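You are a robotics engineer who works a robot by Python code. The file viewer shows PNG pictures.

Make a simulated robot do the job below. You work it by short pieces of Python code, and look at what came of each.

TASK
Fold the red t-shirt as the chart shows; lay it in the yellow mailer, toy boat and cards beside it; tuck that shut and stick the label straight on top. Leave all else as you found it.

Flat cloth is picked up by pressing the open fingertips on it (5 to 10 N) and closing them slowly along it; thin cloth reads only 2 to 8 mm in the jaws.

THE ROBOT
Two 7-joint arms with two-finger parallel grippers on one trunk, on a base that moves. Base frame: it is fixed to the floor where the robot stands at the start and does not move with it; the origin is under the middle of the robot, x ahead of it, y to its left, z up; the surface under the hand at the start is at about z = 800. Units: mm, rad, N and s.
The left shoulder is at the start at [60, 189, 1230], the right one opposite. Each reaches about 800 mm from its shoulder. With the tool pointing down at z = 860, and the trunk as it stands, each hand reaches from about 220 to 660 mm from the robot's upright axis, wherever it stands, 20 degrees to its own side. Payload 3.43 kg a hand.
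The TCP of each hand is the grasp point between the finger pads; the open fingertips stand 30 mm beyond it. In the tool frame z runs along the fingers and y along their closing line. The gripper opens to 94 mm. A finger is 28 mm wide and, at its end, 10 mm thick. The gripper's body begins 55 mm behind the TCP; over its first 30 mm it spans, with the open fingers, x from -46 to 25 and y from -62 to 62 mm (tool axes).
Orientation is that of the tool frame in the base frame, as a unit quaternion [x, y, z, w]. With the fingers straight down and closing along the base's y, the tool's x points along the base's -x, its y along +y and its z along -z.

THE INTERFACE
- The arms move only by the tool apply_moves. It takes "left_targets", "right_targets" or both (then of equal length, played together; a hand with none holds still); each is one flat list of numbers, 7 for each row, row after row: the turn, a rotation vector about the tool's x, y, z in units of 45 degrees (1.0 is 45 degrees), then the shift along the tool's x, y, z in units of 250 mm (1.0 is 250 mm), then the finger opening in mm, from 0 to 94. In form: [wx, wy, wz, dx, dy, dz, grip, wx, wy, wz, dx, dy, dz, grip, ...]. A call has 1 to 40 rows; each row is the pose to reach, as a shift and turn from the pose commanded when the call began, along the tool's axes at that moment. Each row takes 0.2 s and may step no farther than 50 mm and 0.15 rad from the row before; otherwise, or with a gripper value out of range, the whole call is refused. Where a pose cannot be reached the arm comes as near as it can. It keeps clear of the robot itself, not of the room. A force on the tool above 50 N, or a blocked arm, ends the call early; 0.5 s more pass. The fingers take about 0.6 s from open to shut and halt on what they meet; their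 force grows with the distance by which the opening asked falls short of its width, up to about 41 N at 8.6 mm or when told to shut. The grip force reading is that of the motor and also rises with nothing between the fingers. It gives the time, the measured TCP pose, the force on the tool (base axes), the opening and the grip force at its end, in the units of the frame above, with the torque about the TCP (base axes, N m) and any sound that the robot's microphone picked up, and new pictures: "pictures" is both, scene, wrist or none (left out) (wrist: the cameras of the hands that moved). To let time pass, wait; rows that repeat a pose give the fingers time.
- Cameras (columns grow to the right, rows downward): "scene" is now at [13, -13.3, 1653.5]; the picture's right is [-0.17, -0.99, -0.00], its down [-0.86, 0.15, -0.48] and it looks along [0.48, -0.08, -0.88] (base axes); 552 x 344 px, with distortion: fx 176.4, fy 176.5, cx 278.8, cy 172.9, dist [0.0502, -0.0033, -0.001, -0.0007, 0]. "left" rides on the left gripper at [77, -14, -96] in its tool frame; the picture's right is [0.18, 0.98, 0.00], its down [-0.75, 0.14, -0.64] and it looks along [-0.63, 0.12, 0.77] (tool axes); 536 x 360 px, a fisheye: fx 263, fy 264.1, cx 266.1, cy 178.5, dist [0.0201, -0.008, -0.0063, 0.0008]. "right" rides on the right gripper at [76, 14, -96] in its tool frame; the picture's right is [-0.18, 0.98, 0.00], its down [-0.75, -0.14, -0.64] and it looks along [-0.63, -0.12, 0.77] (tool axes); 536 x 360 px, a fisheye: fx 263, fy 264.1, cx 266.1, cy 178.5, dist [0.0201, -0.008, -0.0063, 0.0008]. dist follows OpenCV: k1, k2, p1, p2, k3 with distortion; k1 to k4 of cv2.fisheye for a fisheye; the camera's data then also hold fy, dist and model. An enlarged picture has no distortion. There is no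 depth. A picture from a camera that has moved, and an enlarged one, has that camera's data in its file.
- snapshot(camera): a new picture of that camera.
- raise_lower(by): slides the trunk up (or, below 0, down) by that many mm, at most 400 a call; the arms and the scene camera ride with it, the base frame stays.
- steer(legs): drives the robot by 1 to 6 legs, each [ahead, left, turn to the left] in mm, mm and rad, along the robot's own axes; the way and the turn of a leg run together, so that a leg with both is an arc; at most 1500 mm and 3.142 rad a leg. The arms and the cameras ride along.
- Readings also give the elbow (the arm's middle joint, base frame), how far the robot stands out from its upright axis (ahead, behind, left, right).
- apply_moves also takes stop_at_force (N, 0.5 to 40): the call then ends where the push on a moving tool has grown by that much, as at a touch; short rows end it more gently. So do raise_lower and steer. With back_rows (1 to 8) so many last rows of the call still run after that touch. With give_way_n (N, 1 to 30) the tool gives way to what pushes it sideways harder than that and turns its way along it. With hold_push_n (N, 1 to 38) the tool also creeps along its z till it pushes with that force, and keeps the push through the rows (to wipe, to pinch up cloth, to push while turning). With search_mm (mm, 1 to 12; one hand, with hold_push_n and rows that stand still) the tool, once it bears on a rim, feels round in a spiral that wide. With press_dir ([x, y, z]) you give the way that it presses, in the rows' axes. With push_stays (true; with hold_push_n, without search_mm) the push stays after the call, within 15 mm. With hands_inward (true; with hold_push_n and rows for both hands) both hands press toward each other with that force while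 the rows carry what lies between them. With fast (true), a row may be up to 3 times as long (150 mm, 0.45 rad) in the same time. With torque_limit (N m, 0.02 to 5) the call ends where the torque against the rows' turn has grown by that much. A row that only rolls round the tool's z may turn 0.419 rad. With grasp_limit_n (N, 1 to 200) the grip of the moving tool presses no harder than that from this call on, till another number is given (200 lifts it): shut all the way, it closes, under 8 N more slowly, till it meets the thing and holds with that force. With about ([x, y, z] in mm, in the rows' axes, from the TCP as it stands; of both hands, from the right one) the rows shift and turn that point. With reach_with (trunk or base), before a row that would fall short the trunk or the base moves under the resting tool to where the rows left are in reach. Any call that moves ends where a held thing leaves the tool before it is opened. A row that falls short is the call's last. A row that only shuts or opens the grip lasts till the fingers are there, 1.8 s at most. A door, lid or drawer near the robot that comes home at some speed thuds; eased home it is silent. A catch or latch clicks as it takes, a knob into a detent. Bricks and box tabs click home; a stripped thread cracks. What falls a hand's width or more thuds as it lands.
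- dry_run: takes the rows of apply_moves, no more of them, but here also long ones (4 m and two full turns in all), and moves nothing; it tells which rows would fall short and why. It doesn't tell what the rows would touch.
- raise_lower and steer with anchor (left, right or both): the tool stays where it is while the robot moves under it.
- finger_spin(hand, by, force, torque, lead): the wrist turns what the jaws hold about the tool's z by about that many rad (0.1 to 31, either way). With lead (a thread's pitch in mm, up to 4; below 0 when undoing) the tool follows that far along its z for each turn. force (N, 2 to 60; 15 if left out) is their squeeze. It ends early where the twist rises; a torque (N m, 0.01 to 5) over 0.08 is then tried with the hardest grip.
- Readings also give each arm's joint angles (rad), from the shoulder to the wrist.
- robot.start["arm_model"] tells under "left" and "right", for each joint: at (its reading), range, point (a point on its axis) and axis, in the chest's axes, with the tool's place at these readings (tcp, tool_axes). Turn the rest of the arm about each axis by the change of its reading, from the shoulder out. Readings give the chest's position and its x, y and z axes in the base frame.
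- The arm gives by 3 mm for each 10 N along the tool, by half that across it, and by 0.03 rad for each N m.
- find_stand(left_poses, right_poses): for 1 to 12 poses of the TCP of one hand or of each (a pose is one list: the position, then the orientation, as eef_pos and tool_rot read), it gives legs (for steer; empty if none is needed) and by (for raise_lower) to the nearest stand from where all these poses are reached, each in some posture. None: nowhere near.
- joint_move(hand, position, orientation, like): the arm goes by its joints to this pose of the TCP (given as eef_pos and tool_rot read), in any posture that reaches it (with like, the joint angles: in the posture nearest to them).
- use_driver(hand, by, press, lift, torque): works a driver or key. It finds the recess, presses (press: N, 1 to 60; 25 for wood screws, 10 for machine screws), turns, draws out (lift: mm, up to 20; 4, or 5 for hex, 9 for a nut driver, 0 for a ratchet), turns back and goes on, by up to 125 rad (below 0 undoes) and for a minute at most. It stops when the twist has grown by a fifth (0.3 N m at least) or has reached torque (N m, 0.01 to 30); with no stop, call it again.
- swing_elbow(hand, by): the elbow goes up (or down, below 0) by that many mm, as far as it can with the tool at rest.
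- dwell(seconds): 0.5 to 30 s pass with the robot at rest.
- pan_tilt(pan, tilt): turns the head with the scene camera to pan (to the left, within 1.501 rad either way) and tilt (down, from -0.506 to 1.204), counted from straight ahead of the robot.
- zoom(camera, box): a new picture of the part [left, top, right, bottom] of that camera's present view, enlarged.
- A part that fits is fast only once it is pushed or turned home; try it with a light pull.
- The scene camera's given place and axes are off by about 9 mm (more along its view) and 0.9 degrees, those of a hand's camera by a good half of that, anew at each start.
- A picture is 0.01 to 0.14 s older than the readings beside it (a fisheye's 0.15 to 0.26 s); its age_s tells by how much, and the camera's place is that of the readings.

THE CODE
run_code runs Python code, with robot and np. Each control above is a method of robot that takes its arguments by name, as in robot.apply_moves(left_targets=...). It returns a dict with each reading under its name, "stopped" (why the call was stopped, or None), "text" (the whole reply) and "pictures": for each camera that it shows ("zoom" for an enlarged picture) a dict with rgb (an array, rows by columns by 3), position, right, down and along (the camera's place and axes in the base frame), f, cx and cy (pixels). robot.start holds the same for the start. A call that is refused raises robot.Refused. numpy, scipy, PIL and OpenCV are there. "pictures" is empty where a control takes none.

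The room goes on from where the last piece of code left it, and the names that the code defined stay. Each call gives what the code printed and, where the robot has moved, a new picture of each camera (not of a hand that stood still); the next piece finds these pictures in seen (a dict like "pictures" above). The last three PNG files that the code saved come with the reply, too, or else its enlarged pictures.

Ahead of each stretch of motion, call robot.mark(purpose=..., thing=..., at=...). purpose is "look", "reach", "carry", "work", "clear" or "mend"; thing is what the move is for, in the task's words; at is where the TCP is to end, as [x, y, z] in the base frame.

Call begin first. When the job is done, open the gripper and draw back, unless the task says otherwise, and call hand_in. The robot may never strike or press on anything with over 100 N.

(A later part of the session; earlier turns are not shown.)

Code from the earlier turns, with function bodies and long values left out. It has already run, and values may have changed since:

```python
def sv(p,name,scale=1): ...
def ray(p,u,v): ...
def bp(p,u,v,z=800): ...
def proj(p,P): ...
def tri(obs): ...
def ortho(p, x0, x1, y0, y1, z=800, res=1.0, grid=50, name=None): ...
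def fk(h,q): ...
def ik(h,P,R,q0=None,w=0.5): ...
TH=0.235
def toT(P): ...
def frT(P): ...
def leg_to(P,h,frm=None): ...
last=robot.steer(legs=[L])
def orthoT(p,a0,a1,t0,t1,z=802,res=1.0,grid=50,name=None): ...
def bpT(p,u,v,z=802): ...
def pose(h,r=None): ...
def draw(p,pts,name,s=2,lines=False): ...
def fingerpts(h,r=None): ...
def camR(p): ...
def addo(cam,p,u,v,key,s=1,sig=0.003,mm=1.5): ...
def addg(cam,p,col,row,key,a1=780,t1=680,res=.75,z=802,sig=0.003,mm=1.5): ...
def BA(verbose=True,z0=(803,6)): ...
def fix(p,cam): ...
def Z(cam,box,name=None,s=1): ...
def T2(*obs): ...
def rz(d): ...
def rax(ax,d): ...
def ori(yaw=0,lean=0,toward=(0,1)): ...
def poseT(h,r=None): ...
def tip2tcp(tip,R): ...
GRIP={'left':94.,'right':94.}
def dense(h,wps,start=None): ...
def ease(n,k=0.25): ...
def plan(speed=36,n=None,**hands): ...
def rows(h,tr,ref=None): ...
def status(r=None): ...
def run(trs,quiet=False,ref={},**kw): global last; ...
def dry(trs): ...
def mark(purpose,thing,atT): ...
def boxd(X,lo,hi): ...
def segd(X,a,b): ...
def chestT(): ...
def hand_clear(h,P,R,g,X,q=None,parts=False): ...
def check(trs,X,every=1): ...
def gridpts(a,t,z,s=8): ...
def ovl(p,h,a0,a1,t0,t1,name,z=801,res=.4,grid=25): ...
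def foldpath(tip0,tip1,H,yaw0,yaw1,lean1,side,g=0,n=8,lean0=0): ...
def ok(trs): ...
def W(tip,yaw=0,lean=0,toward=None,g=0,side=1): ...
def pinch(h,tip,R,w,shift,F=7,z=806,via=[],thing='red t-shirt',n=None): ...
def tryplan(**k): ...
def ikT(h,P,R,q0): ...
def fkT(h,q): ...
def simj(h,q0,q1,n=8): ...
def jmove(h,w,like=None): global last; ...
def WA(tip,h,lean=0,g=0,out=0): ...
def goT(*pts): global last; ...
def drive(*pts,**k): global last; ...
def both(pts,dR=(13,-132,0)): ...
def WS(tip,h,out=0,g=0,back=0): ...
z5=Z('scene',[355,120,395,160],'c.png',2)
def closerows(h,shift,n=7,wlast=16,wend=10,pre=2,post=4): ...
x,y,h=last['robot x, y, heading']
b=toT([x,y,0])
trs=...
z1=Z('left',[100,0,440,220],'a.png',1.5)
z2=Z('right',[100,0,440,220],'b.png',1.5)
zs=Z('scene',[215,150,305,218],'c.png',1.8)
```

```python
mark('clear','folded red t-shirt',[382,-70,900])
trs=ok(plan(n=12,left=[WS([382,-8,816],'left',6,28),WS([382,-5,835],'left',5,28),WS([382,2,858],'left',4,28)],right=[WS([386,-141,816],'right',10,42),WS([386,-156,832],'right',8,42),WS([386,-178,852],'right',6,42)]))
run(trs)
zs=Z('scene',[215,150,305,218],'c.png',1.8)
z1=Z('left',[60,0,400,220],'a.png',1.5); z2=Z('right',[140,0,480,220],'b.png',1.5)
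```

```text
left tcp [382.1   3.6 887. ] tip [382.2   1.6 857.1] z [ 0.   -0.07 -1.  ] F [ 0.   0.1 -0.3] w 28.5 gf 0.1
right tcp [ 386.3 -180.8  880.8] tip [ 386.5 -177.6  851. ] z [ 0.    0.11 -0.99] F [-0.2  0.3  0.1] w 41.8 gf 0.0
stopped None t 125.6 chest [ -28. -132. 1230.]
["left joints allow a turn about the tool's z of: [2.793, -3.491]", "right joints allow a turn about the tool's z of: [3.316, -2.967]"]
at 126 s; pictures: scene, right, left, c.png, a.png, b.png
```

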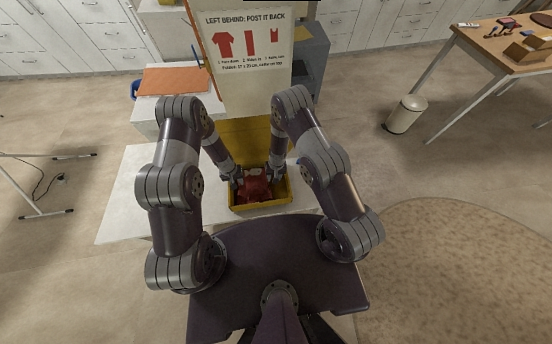

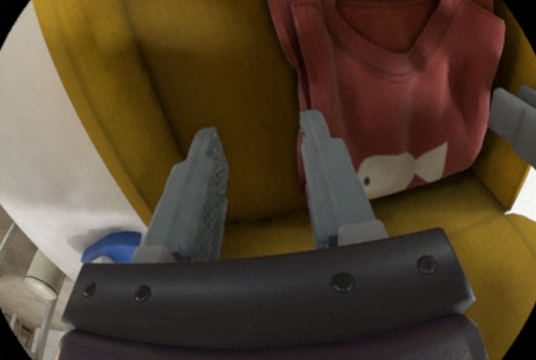

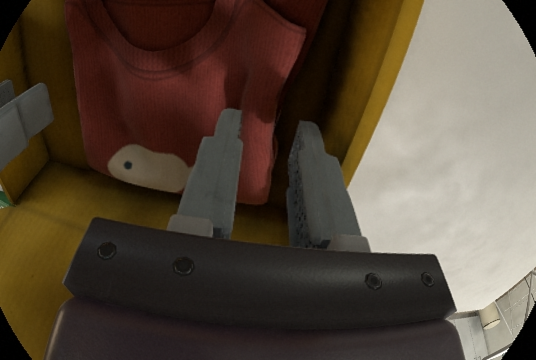

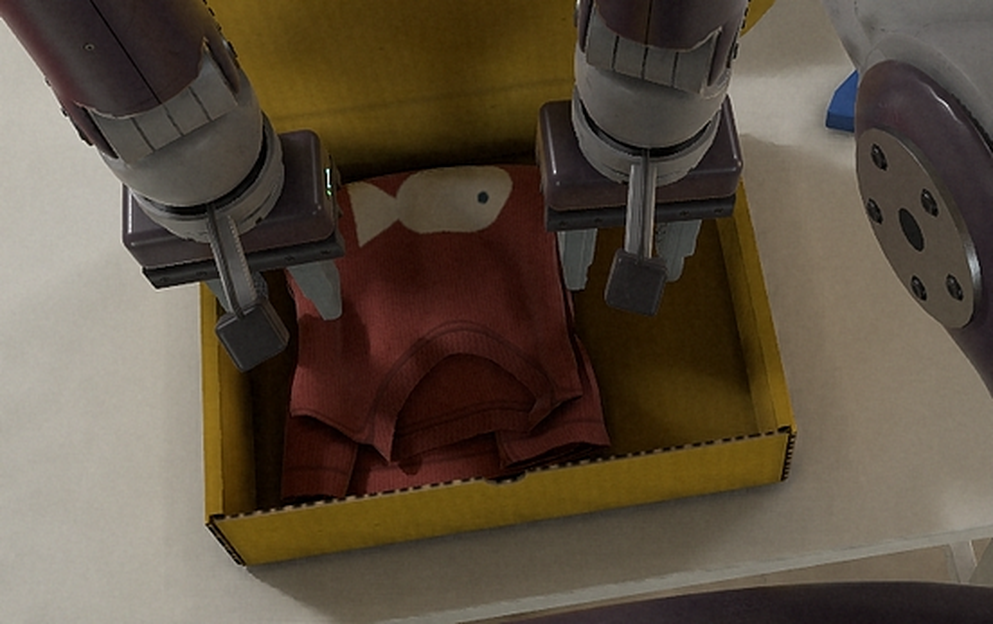

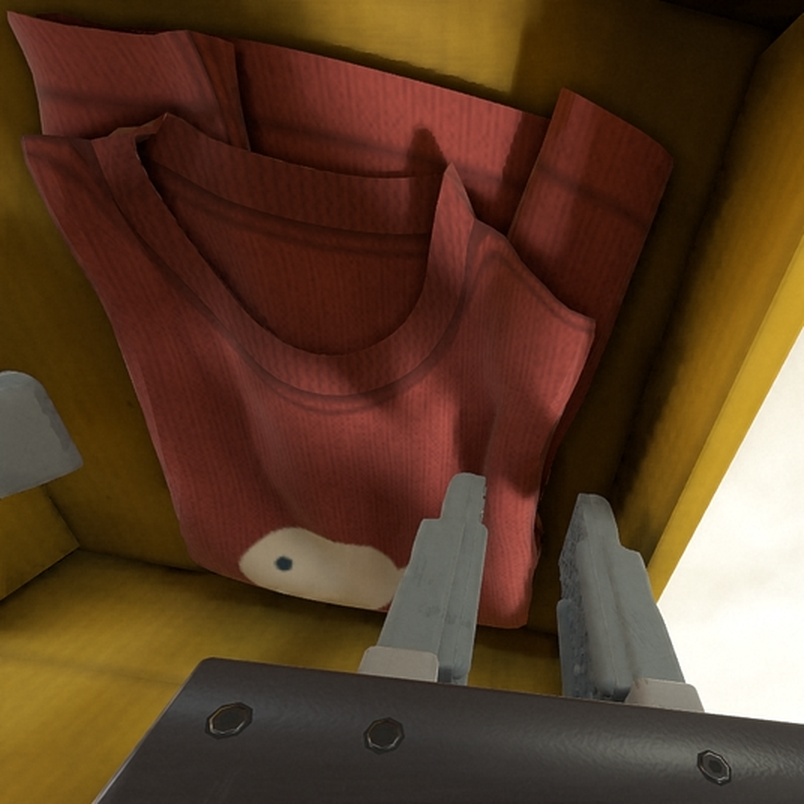

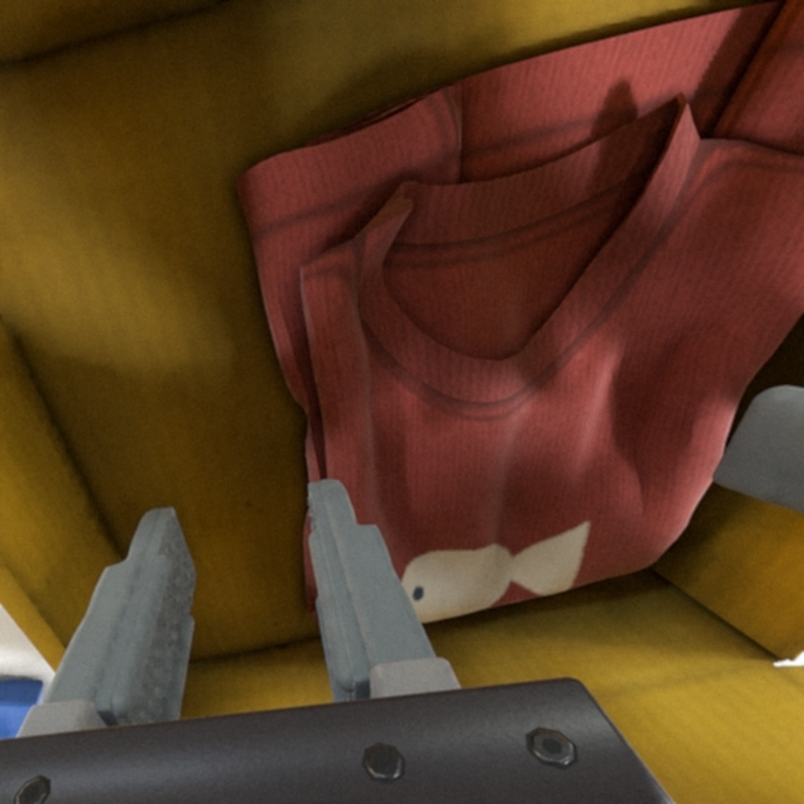

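```python
def wingpts(tc,sg):
    P=[]
    for s in np.arange(0,225,6):
        wmax=min(63,np.interp(s,[0,10,45,100,197,224],[0,25,50,63,63,0]))
        for w in np.arange(0,wmax+1,7): P.append([499,tc+sg*w,870+s])
    return np.array(P)
WALLS=np.vstack([gridpts((263,497),(34,44),(800,871),5),gridpts((263,497),(-252,-242),(800,871),5),gridpts(264,(-252,44),(800,871),5),gridpts(497,(-252,44),(800,871))])
BOX1=np.vstack([WALLS,gridpts(499,(-241,33),(870,1168)),wingpts(33,1),wingpts(-241,-1)])
bd=np.array([.41,-.91])
wr=[W([388,-195,900],8,4,bd,g=48),W([405,-310,918],55,8,bd,g=56),W([450,-385,905],100,12,bd,g=60),W([500,-372,880],114,12,bd,g=60)]
wl=[W([381,8,900],0,2,(0,1),g=28),W([372,70,955],0,0,g=40),W([365,110,970],0,0,g=50)]
trs=ok(plan(right=wr,left=wl)); check(trs,BOX1,2)
```

```text
right [(25, 'f2'), (30, 'f2'), (36, 'f2'), (30, 'body'), (23, 'body'), (22, 'body'), (28, 'body'), (39, 'body'), (46, 'body'), (41, 'body'), (36, 'body'), (35, 'body')] q [ 0.2   1.31 -0.19  1.39  0.25  0.76 -2.38]
left [(8, 'f1'), (8, 'f1'), (19, 'f1'), (34, 'f1'), (47, 'f1'), (60, 'f1'), (72, 'f2'), (80, 'body'), (82, 'body'), (85, 'body'), (87, 'body'), (88, 'body')] q [ 0.15  0.61  0.15  2.08 -0.    0.31 -0.15]
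at 126 s; pictures: scene
```

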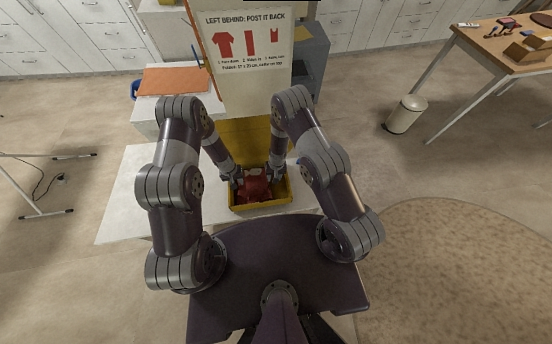

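```python
mark('reach','toy boat',wr[-1][0])
run(trs)
zs=Z('scene',[215,135,335,218],'a.png',1.8)
z2=Z('right',[140,20,400,230],'b.png',1.5)
z1=Z('left',[0,0,300,230]); orthoT(z1,240,520,-270,60,z=815,res=.4,grid=25,name='c.png')
```

```text
left tcp [ 365.6  109.3 1000.4] tip [365.5 109.4 970.4] z [-0.  0. -1.] F [ 0.1 -0.5 -0.4] w 50.5 gf 0.0
right tcp [ 501.6 -377.7  909.5] tip [ 499.1 -372.   880.2] z [-0.09  0.19 -0.98] F [-0.6  0.1  0.3] w 59.3 gf 0.1
stopped None t 131.0 chest [ -28. -132. 1230.]
["left joints allow a turn about the tool's z of: [2.793, -3.142]", "right joints allow a turn about the tool's z of: [5.236, -0.524]"]
at 131 s; pictures: scene, right, left, a.png, b.png, c.png
```

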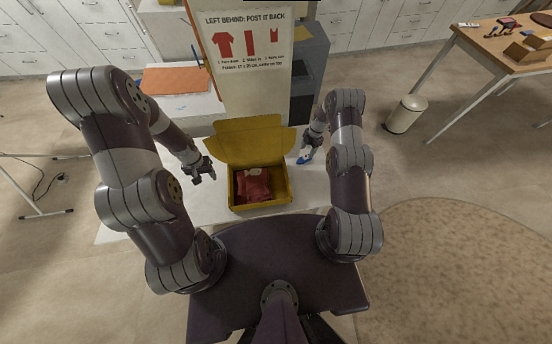

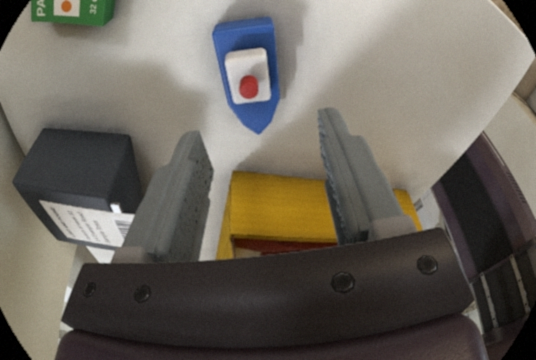

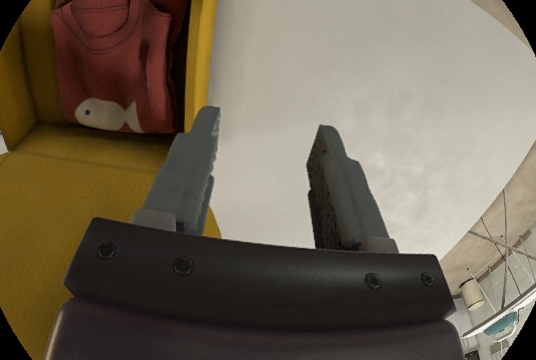

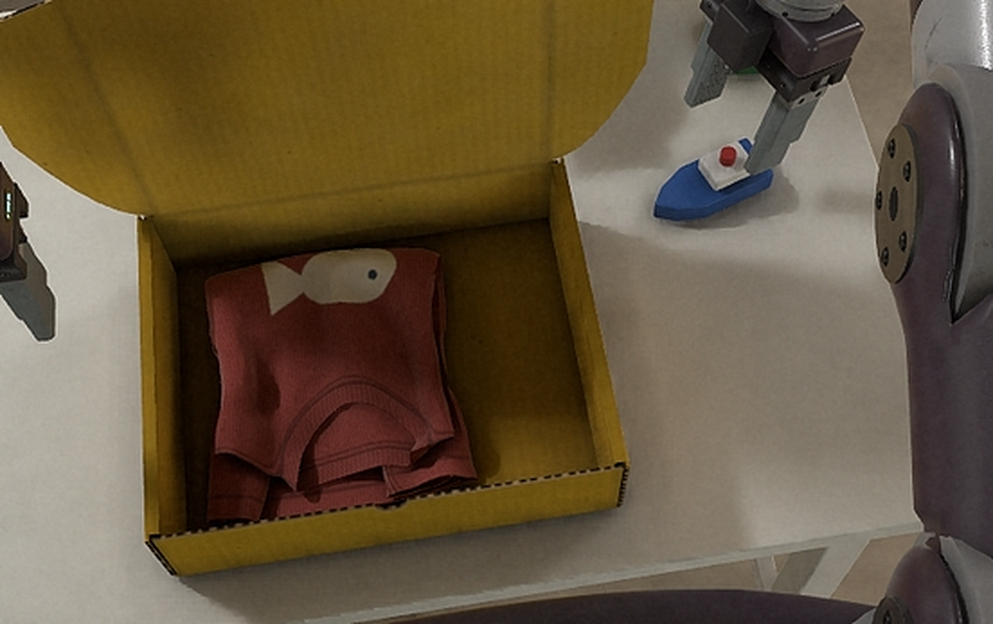

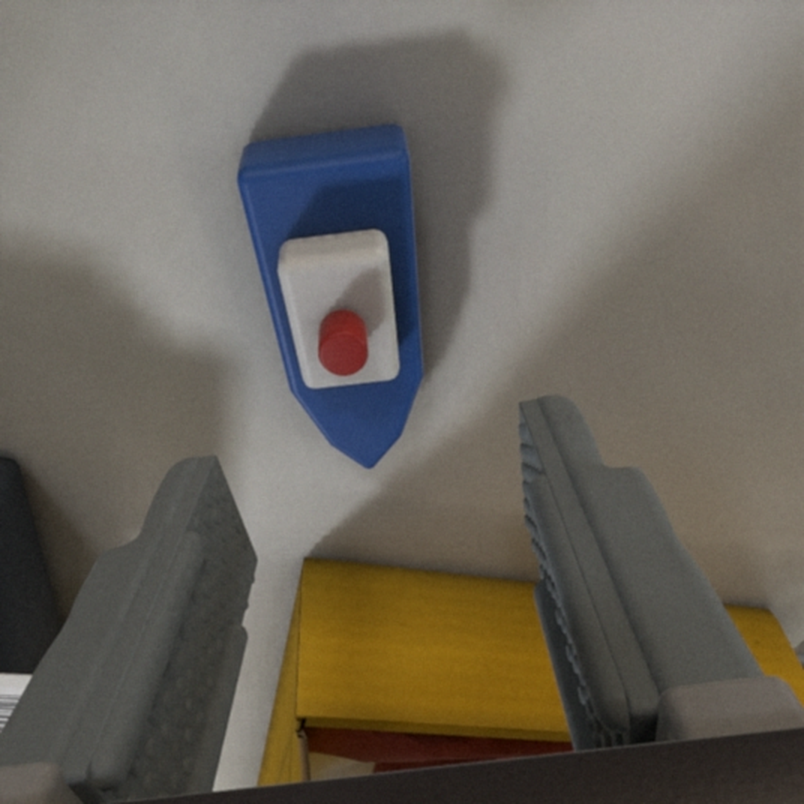

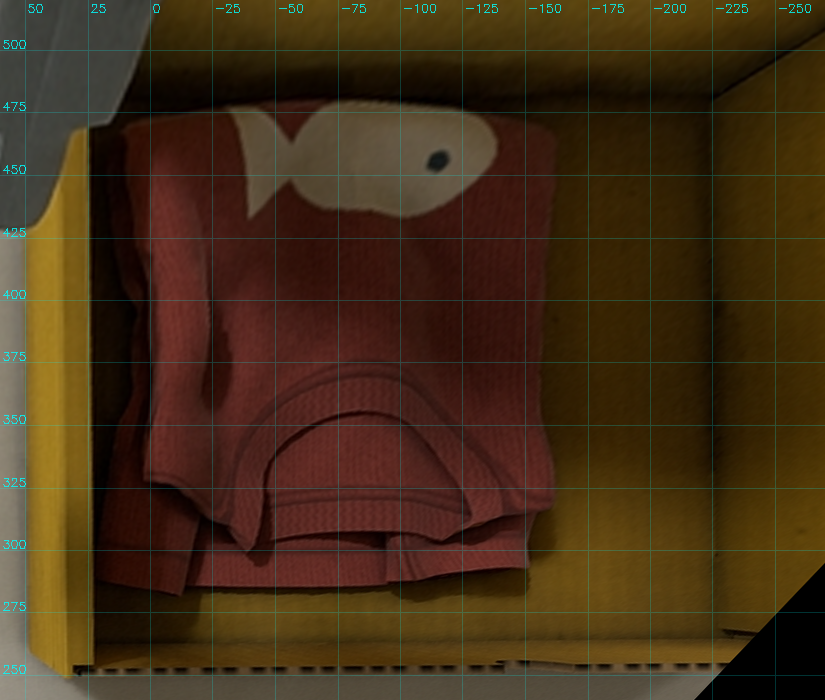

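```python
zsb=Z('scene',[290,148,320,170]); sv(zsb,'x.png')
print('funnel',T2((z2,343,352,1.5),(zs,728,152,1.8),(z5,581,333,2)))
print('bow',T2((z2,370,467,1.5),(zs,656,204,1.8),(z5,404,455,2)))
print('stern far',T2((z2,239,180,1.5),(zs,746,140,1.8),(z5,578,316,2)))
print('stern near',T2((z2,408,152,1.5),(zs,772,172,1.8),(z5,656,388,2)))
print([bpT(z2,u/1.5,v/1.5,815).round(0) for u,v in[(239,180),(408,152),(423,372),(291,386),(370,467)]])
zc1=Z('right',[10,0,140,60],'a.png',1.5)
zla=Z('right',[0,110,160,260],'b.png',1.5)
```

```text
funnel (array([ 507., -375.,  837.]), [0.4, 1.6, 1.3])
bow (array([ 486., -318.,  810.]), [0.6, 1.5, 0.9])
stern far (array([ 534., -399.,  811.]), [2.7, 2.5, 1.2])
stern near (array([ 499., -412.,  812.]), [0.3, 1.0, 0.8])
[array([ 536., -399.,  815.]), array([ 500., -413.,  815.]), array([ 481., -360.,  815.]), array([ 517., -347.,  815.]), array([ 488., -322.,  815.])]
at 131 s; pictures: x.png, a.png, b.png
```

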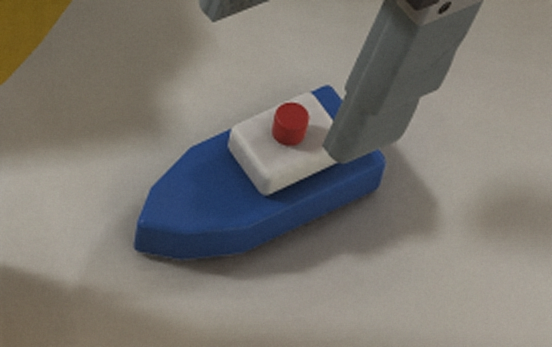

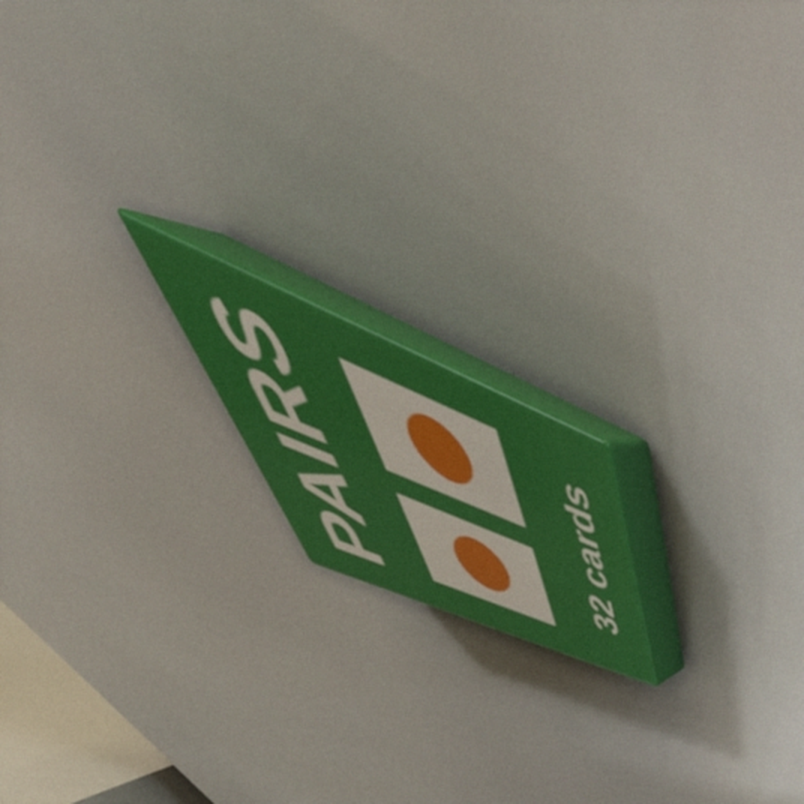

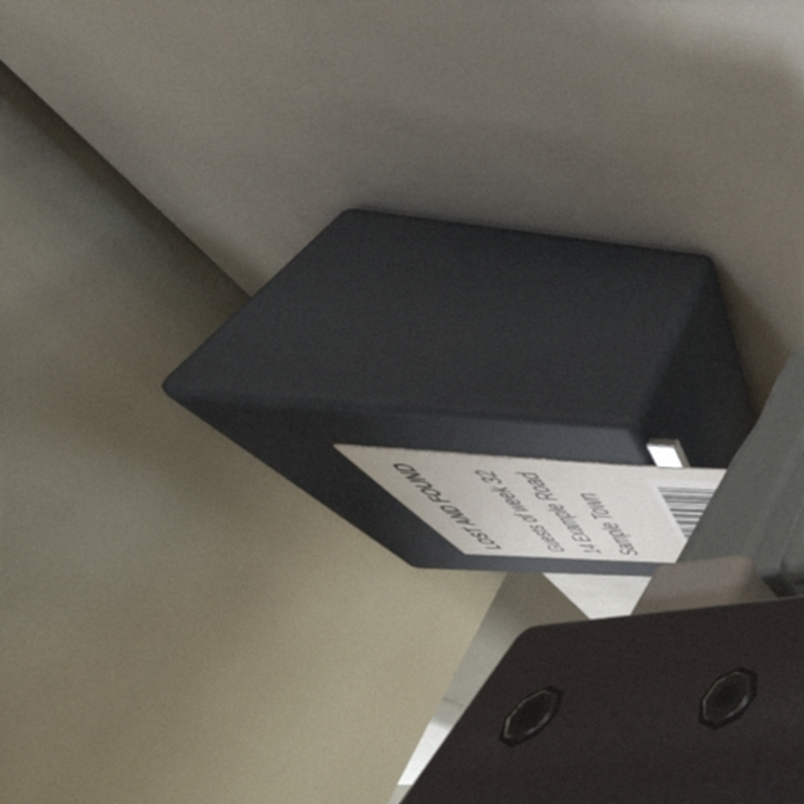

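```python
bd=np.array([.333,-.943])
wr=[W([505.5,-374,835],109.4,9,bd,g=56),W([506,-374,803.5],109.4,8,bd,g=56)]
trs=ok(plan(n=7,right=wr)); check(trs,BOX1,3)
mark('reach','toy boat',wr[-1][0])
run(trs,quiet=True)
run({'right':[(wr[-1][0],wr[-1][1],0)]*2},grasp_limit_n=10)
z2=Z('right',[140,20,400,230],'b.png',1.5)
```

```text
right [(40, 'body'), (44, 'body')] q [ 0.18  1.46 -0.14  1.26  0.21  0.64 -2.26]
left tcp [ 364.7  109.4 1000.6] tip [364.6 109.5 970.6] z [-0.  0. -1.] F [-0.1 -0.1 -0.2] w 50.5 gf 0.0
right tcp [ 504.7 -375.7  837.7] tip [ 503.8 -371.8  808. ] z [-0.03  0.13 -0.99] F [-0.6  0.5  0.5] w 44.1 gf 0.2
stopped None t 133.6 chest [ -28. -132. 1230.]
["right joints allow a turn about the tool's z of: [5.236, -0.698]", 'stops so far: 1, the hardest at 71 N']
at 134 s; hardest force stop 71 N; pictures: scene, right, b.png
```

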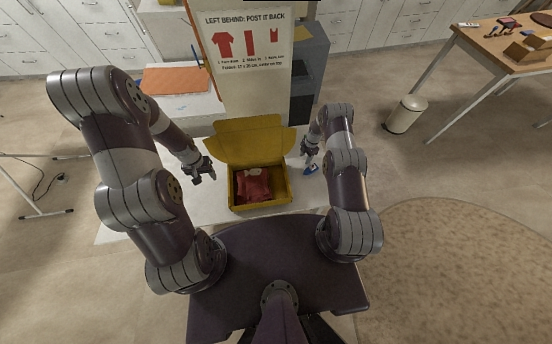

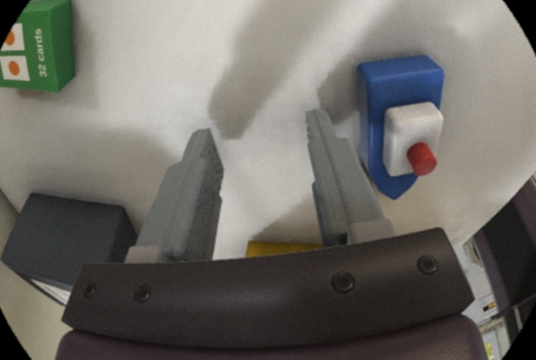

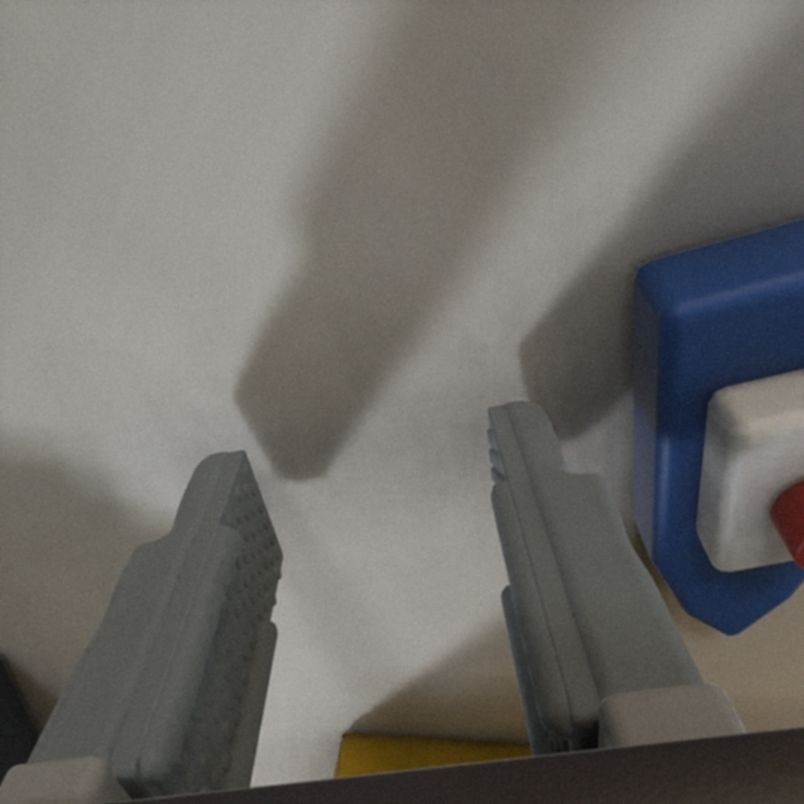

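```python
print(last['text'])
for P,R,g in trs['right']: print((P+30*R[:,2]).round(1),R[:,2].round(2),R[:,1].round(2),round(g,1))
zs=Z('scene',[285,140,335,185],'a.png',1.8)
z2=Z('right',[300,30,480,220],'b.png',1.5)
import os; print(os.listdir('.'))
```

```text
time: 133.6
left_eef_pos: [329.2, 191.3, 1000.6]
left_tool_rot: [-0.119, 0.993, 0.001, -0.002]
left_ft_force: [-0.1, -0.1, -0.2]
left_moment: [0.01, -0.01, 0.0]
left_grip_width: 50.5
left_gripper_force: 0.0
left_joint angles: [0.15, 0.609, 0.133, 2.093, -0.007, 0.309, -0.143]
left_elbow: [222.0, 147.0, 1454.0]
right_eef_pos: [578.3, -247.9, 837.7]
right_tool_rot: [0.877, -0.476, -0.056, -0.039]
right_ft_force: [-0.7, 0.3, 0.5]
right_moment: [-0.04, -0.1, -0.02]
right_grip_width: 44.1
right_gripper_force: 0.2
right_joint angles: [0.175, 1.422, -0.094, 1.286, 0.227, 0.592, -2.274]
right_elbow: [423.0, -284.0, 1257.8]
right joints allow a turn about the tool's z of: [5.236, -0.698]
trunk travel left (down, up): [-803.0, 187.0]
robot x, y, heading: [4.5, -134.4, 0.239]
stands out: [590.0, 260.0, 290.0, 360.0]
chest position: [3.7, -135.0, 1229.7]
chest axes: [[0.9715, 0.2368, -0.0019], [-0.2368, 0.9715, 0.0], [0.0019, 0.0005, 1.0]]
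head pan, tilt: [-0.171, 1.065]
stops so far: 1, the hardest at 71 N
[ 500.3 -372.4  874.5] [-0.08  0.18 -0.98] [-0.92 -0.39  0.  ] 59.5
[ 502.7 -373.1  861.4] [-0.07  0.17 -0.98] [-0.93 -0.36  0.  ] 58.3
[ 504.6 -373.6  848.4] [-0.06  0.16 -0.99] [-0.94 -0.34  0.  ] 57.2
[ 505.5 -374.   835.4] [-0.05  0.15 -0.99] [-0.94 -0.33  0.  ] 56.0
[ 505.8 -374.2  822.3] [-0.05  0.14 -0.99] [-0.94 -0.33  0.  ] 56.0
[ 506.  -374.1  809.2] [-0.05  0.13 -0.99] [-0.94 -0.33  0.  ] 56.0
[ 506.  -374.   803.5] [-0.05  0.13 -0.99] [-0.94 -0.33  0.  ] 56.0
['now.json', '.link', '.new', 'a.png', '.mark', 'c.png', '.shown', 'printed.txt', 'pics', 'x.png', 'b.png']
at 136 s; pictures: a.png, b.png
```

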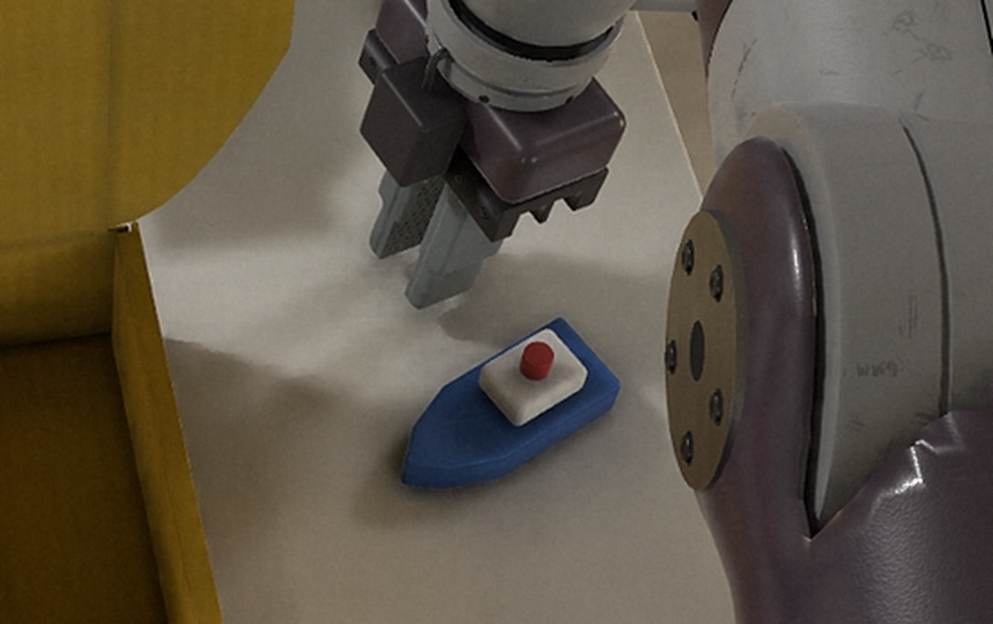

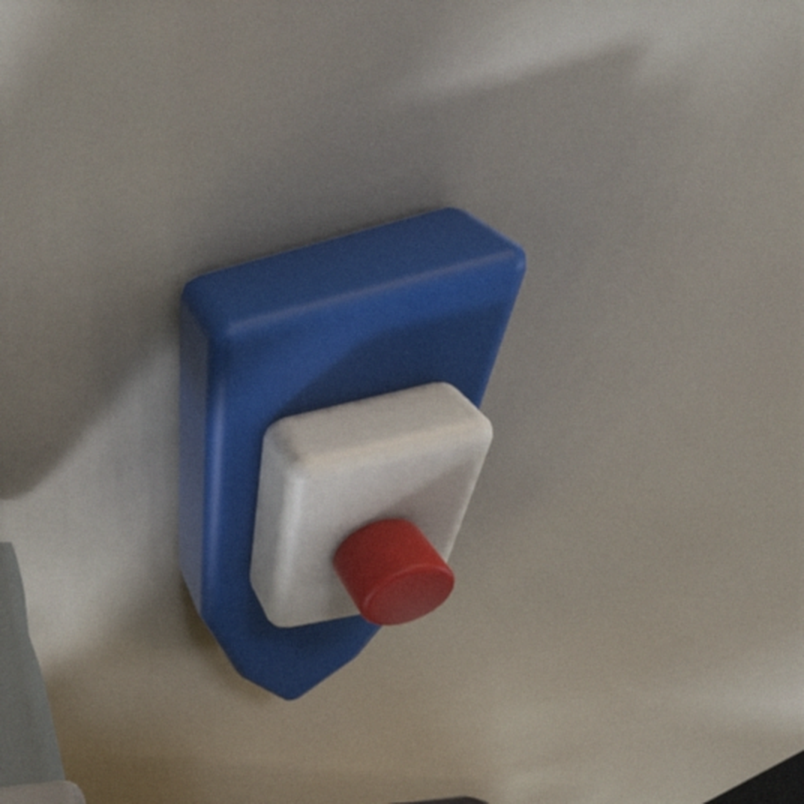

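```python
print('bottom',[bpT(z2,u/1.5,v/1.5,799).round(1) for u,v in[(182,292),(455,208),(181,575)]])
for n,a,b in(('stern far',(222,334),(560,319)),('stern near',(522,258),(620,384)),('funnel',(408,594),(538,355)),('bow',(290,698),(410,452)),('cabin',(297,470),(549,331))):
    print(n,T2((z2,*a,1.5),(zs,*b,1.8)))
r=robot.snapshot(camera='right'); print(r['text'][:300]); print(r.keys())
zs2=Z('scene',[295,148,320,170],'a.png',2)
z3=Z('right',[140,20,480,230],'b.png',1.5)
```

```text
bottom [array([ 466.9, -418.4,  799. ]), array([ 433.6, -435.5,  799. ]), array([ 441.5, -363.6,  799. ])]
stern far (array([ 464., -418.,  811.]), [0.4, 0.4])
stern near (array([ 430., -434.,  812.]), [0.1, 0.1])
funnel (array([ 434., -397.,  838.]), [0.1, 0.1])
bow (array([ 411., -345.,  814.]), [0.1, 0.1])
cabin (array([ 451., -407.,  825.]), [0.9, 0.9])
taken
dict_keys(['stopped', 'text', 'taken', 'pictures'])
at 136 s; pictures: a.png, b.png
```

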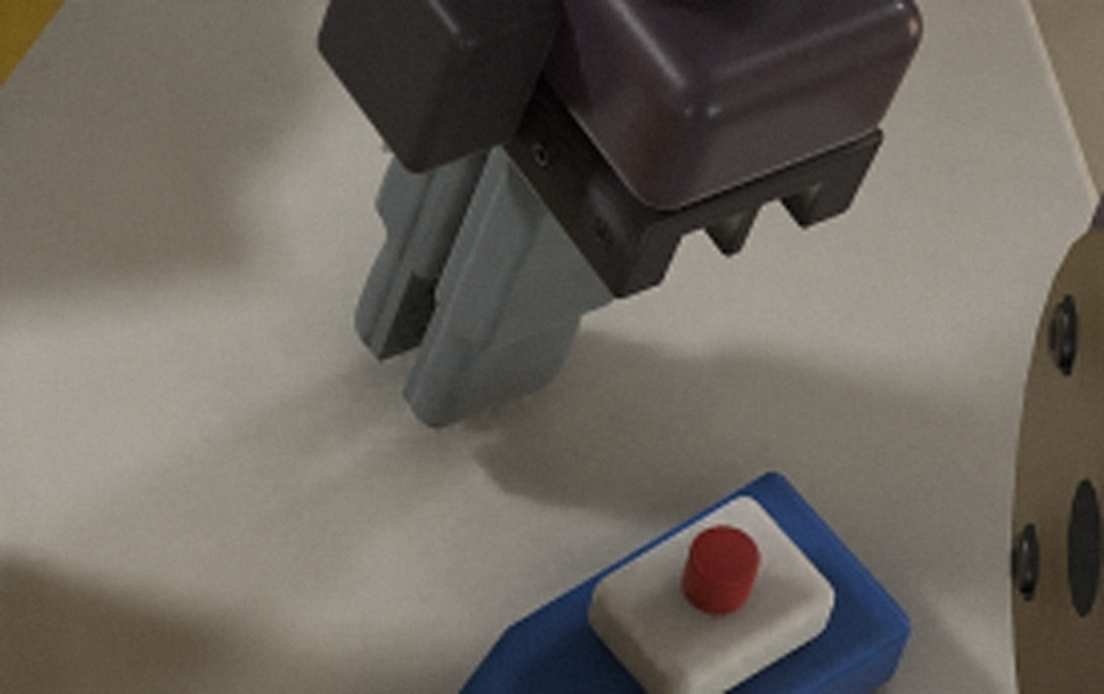

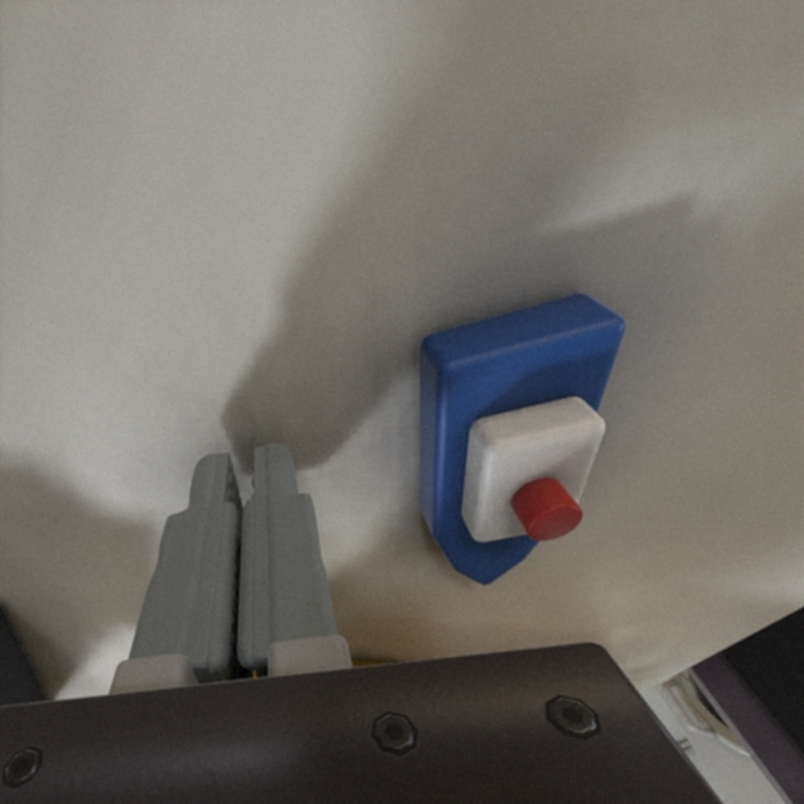

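```python
LOG=[]
def run(trs,quiet=False,ref={},allow=False,**kw):
    global last
    a={h+'_targets':rows(h,tr,ref.get(h)) for h,tr in trs.items()}
    last=robot.apply_moves(**a,**kw); LOG.append(last['text'])
    for h,tr in trs.items(): GRIP[h]=tr[-1][2]
    if not quiet or last['stopped']: status()
    if last['stopped'] and not allow: raise RuntimeError('stopped: '+str(last['stopped']))
    return last
GRIP['right']=6
bd=np.array([.406,-.914])
wr=[W([500,-374,850],110,7,bd,g=35),W([470,-384,868],112,4,bd,g=60),W([433,-394,858],114,0,bd,g=76)]
trs=ok(plan(n=9,right=wr)); check(trs,BOX1,3)
mark('mend','toy boat',wr[-1][0])
run(trs); print(last['right_joint angles'])
z2=Z('right',[140,20,400,230],'b.png',1.5)
ovl(z2,'right',350,520,-480,-300,'a.png',z=812,res=.25)
```

```text
right [(35, 'body'), (24, 'body'), (44, 'body')] q [ 0.19  1.09  0.02  1.74  0.    0.29 -2.17]
left tcp [ 365.4  109.1 1000.3] tip [365.3 109.2 970.3] z [-0.01  0.   -1.  ] F [-0.  -0.1 -0.3] w 50.5 gf 0.1
right tcp [ 432.8 -393.6  887.7] tip [ 432.8 -393.5  857.7] z [-0.  0. -1.] F [-0.6  0.4  0.1] w 77.1 gf 0.0
stopped None t 138.7 chest [ -28. -132. 1230.]
["right joints allow a turn about the tool's z of: [5.236, -0.873]", 'stops so far: 1, the hardest at 71 N']
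[0.185, 1.077, 0.04, 1.74, 0.014, 0.284, -2.183]
at 139 s; pictures: scene, right, b.png, a.png
```

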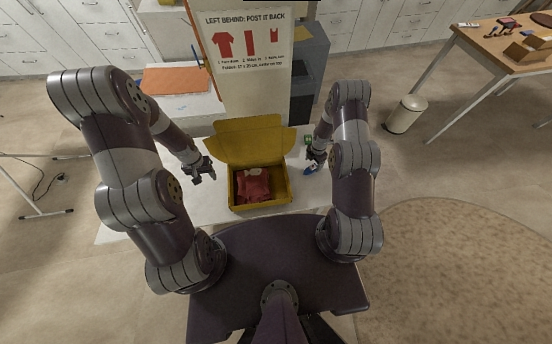

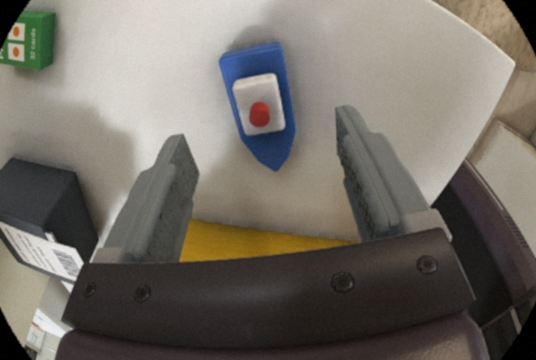

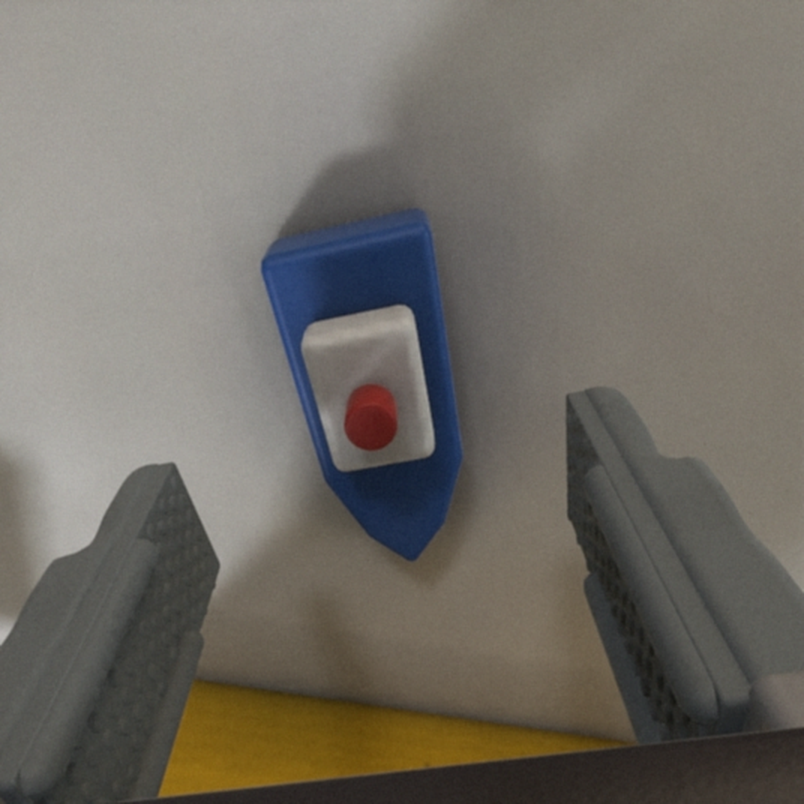

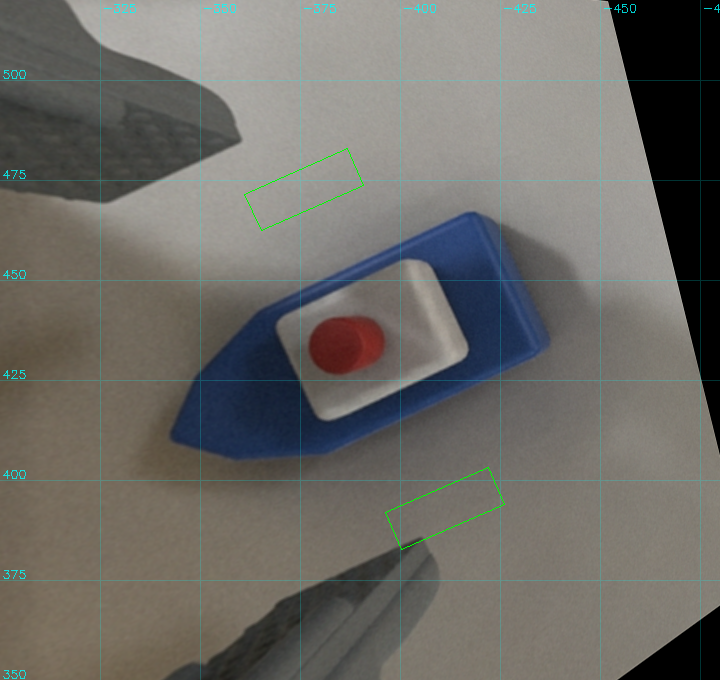

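```python
A=W([433.5,-393.5,803],114.5,0,bd,g=76)
mark('reach','toy boat',A[0])
run(ok(plan(n=6,right=[A])),stop_at_force=8)
def grip(h,g,n=1,**k):
    global last
    last=robot.apply_moves(**{h+'_targets':[0,0,0,0,0,0,float(g)]*n},**k); GRIP[h]=g; LOG.append(last['text']); status()
grip('right',0,grasp_limit_n=10)
z2=Z('right',[140,20,400,230],'b.png',1.5)
```

```text
left tcp [ 365.5  109.2 1000.3] tip [365.3 109.3 970.3] z [-0.01  0.   -1.  ] F [-0.  -0.2 -0.1] w 50.5 gf 0.0
right tcp [ 434.  -393.8  832.7] tip [ 433.9 -393.6  802.7] z [-0.    0.01 -1.  ] F [-0.5  0.3  0.2] w 77.1 gf 0.0
stopped None t 141.7 chest [ -28. -132. 1230.]
["right joints allow a turn about the tool's z of: [5.236, -0.873]", 'stops so far: 1, the hardest at 71 N']
left tcp [ 365.3  109.3 1000.4] tip [365.2 109.3 970.4] z [-0.  0. -1.] F [ 0.2 -0.1 -0.3] w 50.5 gf 0.0
right tcp [ 434.3 -393.   833.5] tip [ 434.3 -393.1  803.5] z [-0. -0. -1.] F [-1.1  0.2  2.6] w 39.5 gf 6.7
stopped None t 144.4 chest [ -28. -132. 1230.]
["right joints allow a turn about the tool's z of: [5.236, -0.873]", 'stops so far: 1, the hardest at 71 N']
at 144 s; pictures: scene, right, b.png
```

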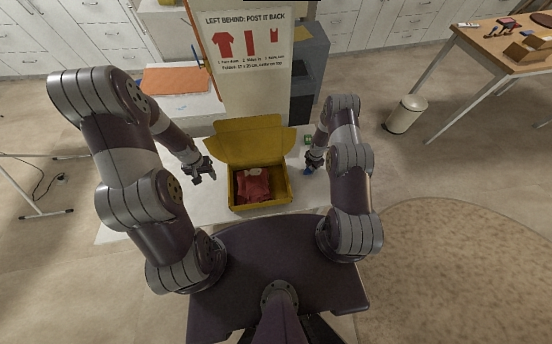

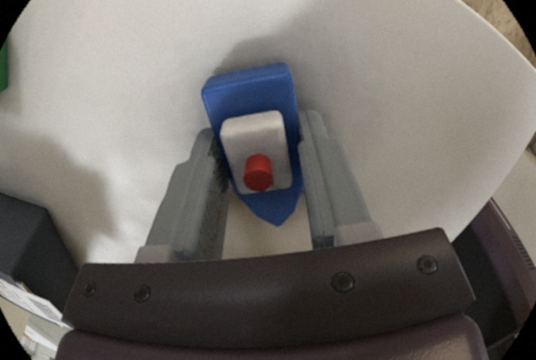

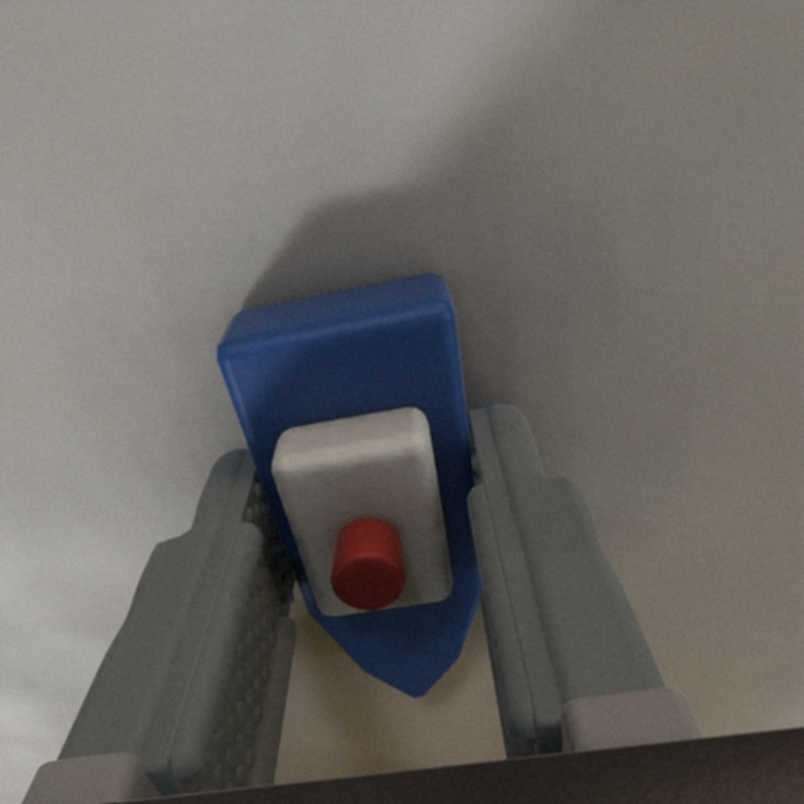

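```python
wr=[W([425,-385,850],105,0),W([385,-320,900],65,0),W([340,-220,905],15,0),W([331,-195,885],0,0)]
trs=ok(plan(right=wr)); check(trs,BOX1,2)
mark('carry','toy boat',[331,-194,837])
run(trs); print(last['right_joint angles'])
z2=Z('right',[60,0,460,240],'b.png',1.5)
ovl(z2,'right',250,510,-290,-90,'a.png',z=802,res=.33)
zs=Z('scene',[215,135,335,218],'c.png',1.8)
```

```text
right [(44, 'body'), (42, 'body'), (40, 'body'), (41, 'body'), (47, 'body'), (43, 'f1'), (33, 'f1'), (34, 'f2'), (34, 'f2'), (36, 'f2'), (38, 'f2')] q [-0.38  0.86  0.14  2.07  0.01  0.06  0.35]
left tcp [ 365.6  110.1 1000.4] tip [365.4 110.2 970.4] z [-0.01  0.   -1.  ] F [-0.  -0.1 -0.3] w 50.5 gf 0.1
right tcp [ 331.5 -195.   914.6] tip [ 331.4 -194.9  884.6] z [-0.  0. -1.] F [-0.6  0.2 -0.1] w 39.5 gf 5.9
stopped None t 149.4 chest [ -28. -131. 1230.]
["right joints allow a turn about the tool's z of: [2.793, -3.491]", 'stops so far: 1, the hardest at 71 N']
[-0.389, 0.834, 0.202, 2.039, 0.072, 0.066, 0.326]
at 149 s; pictures: scene, right, b.png, a.png, c.png
```

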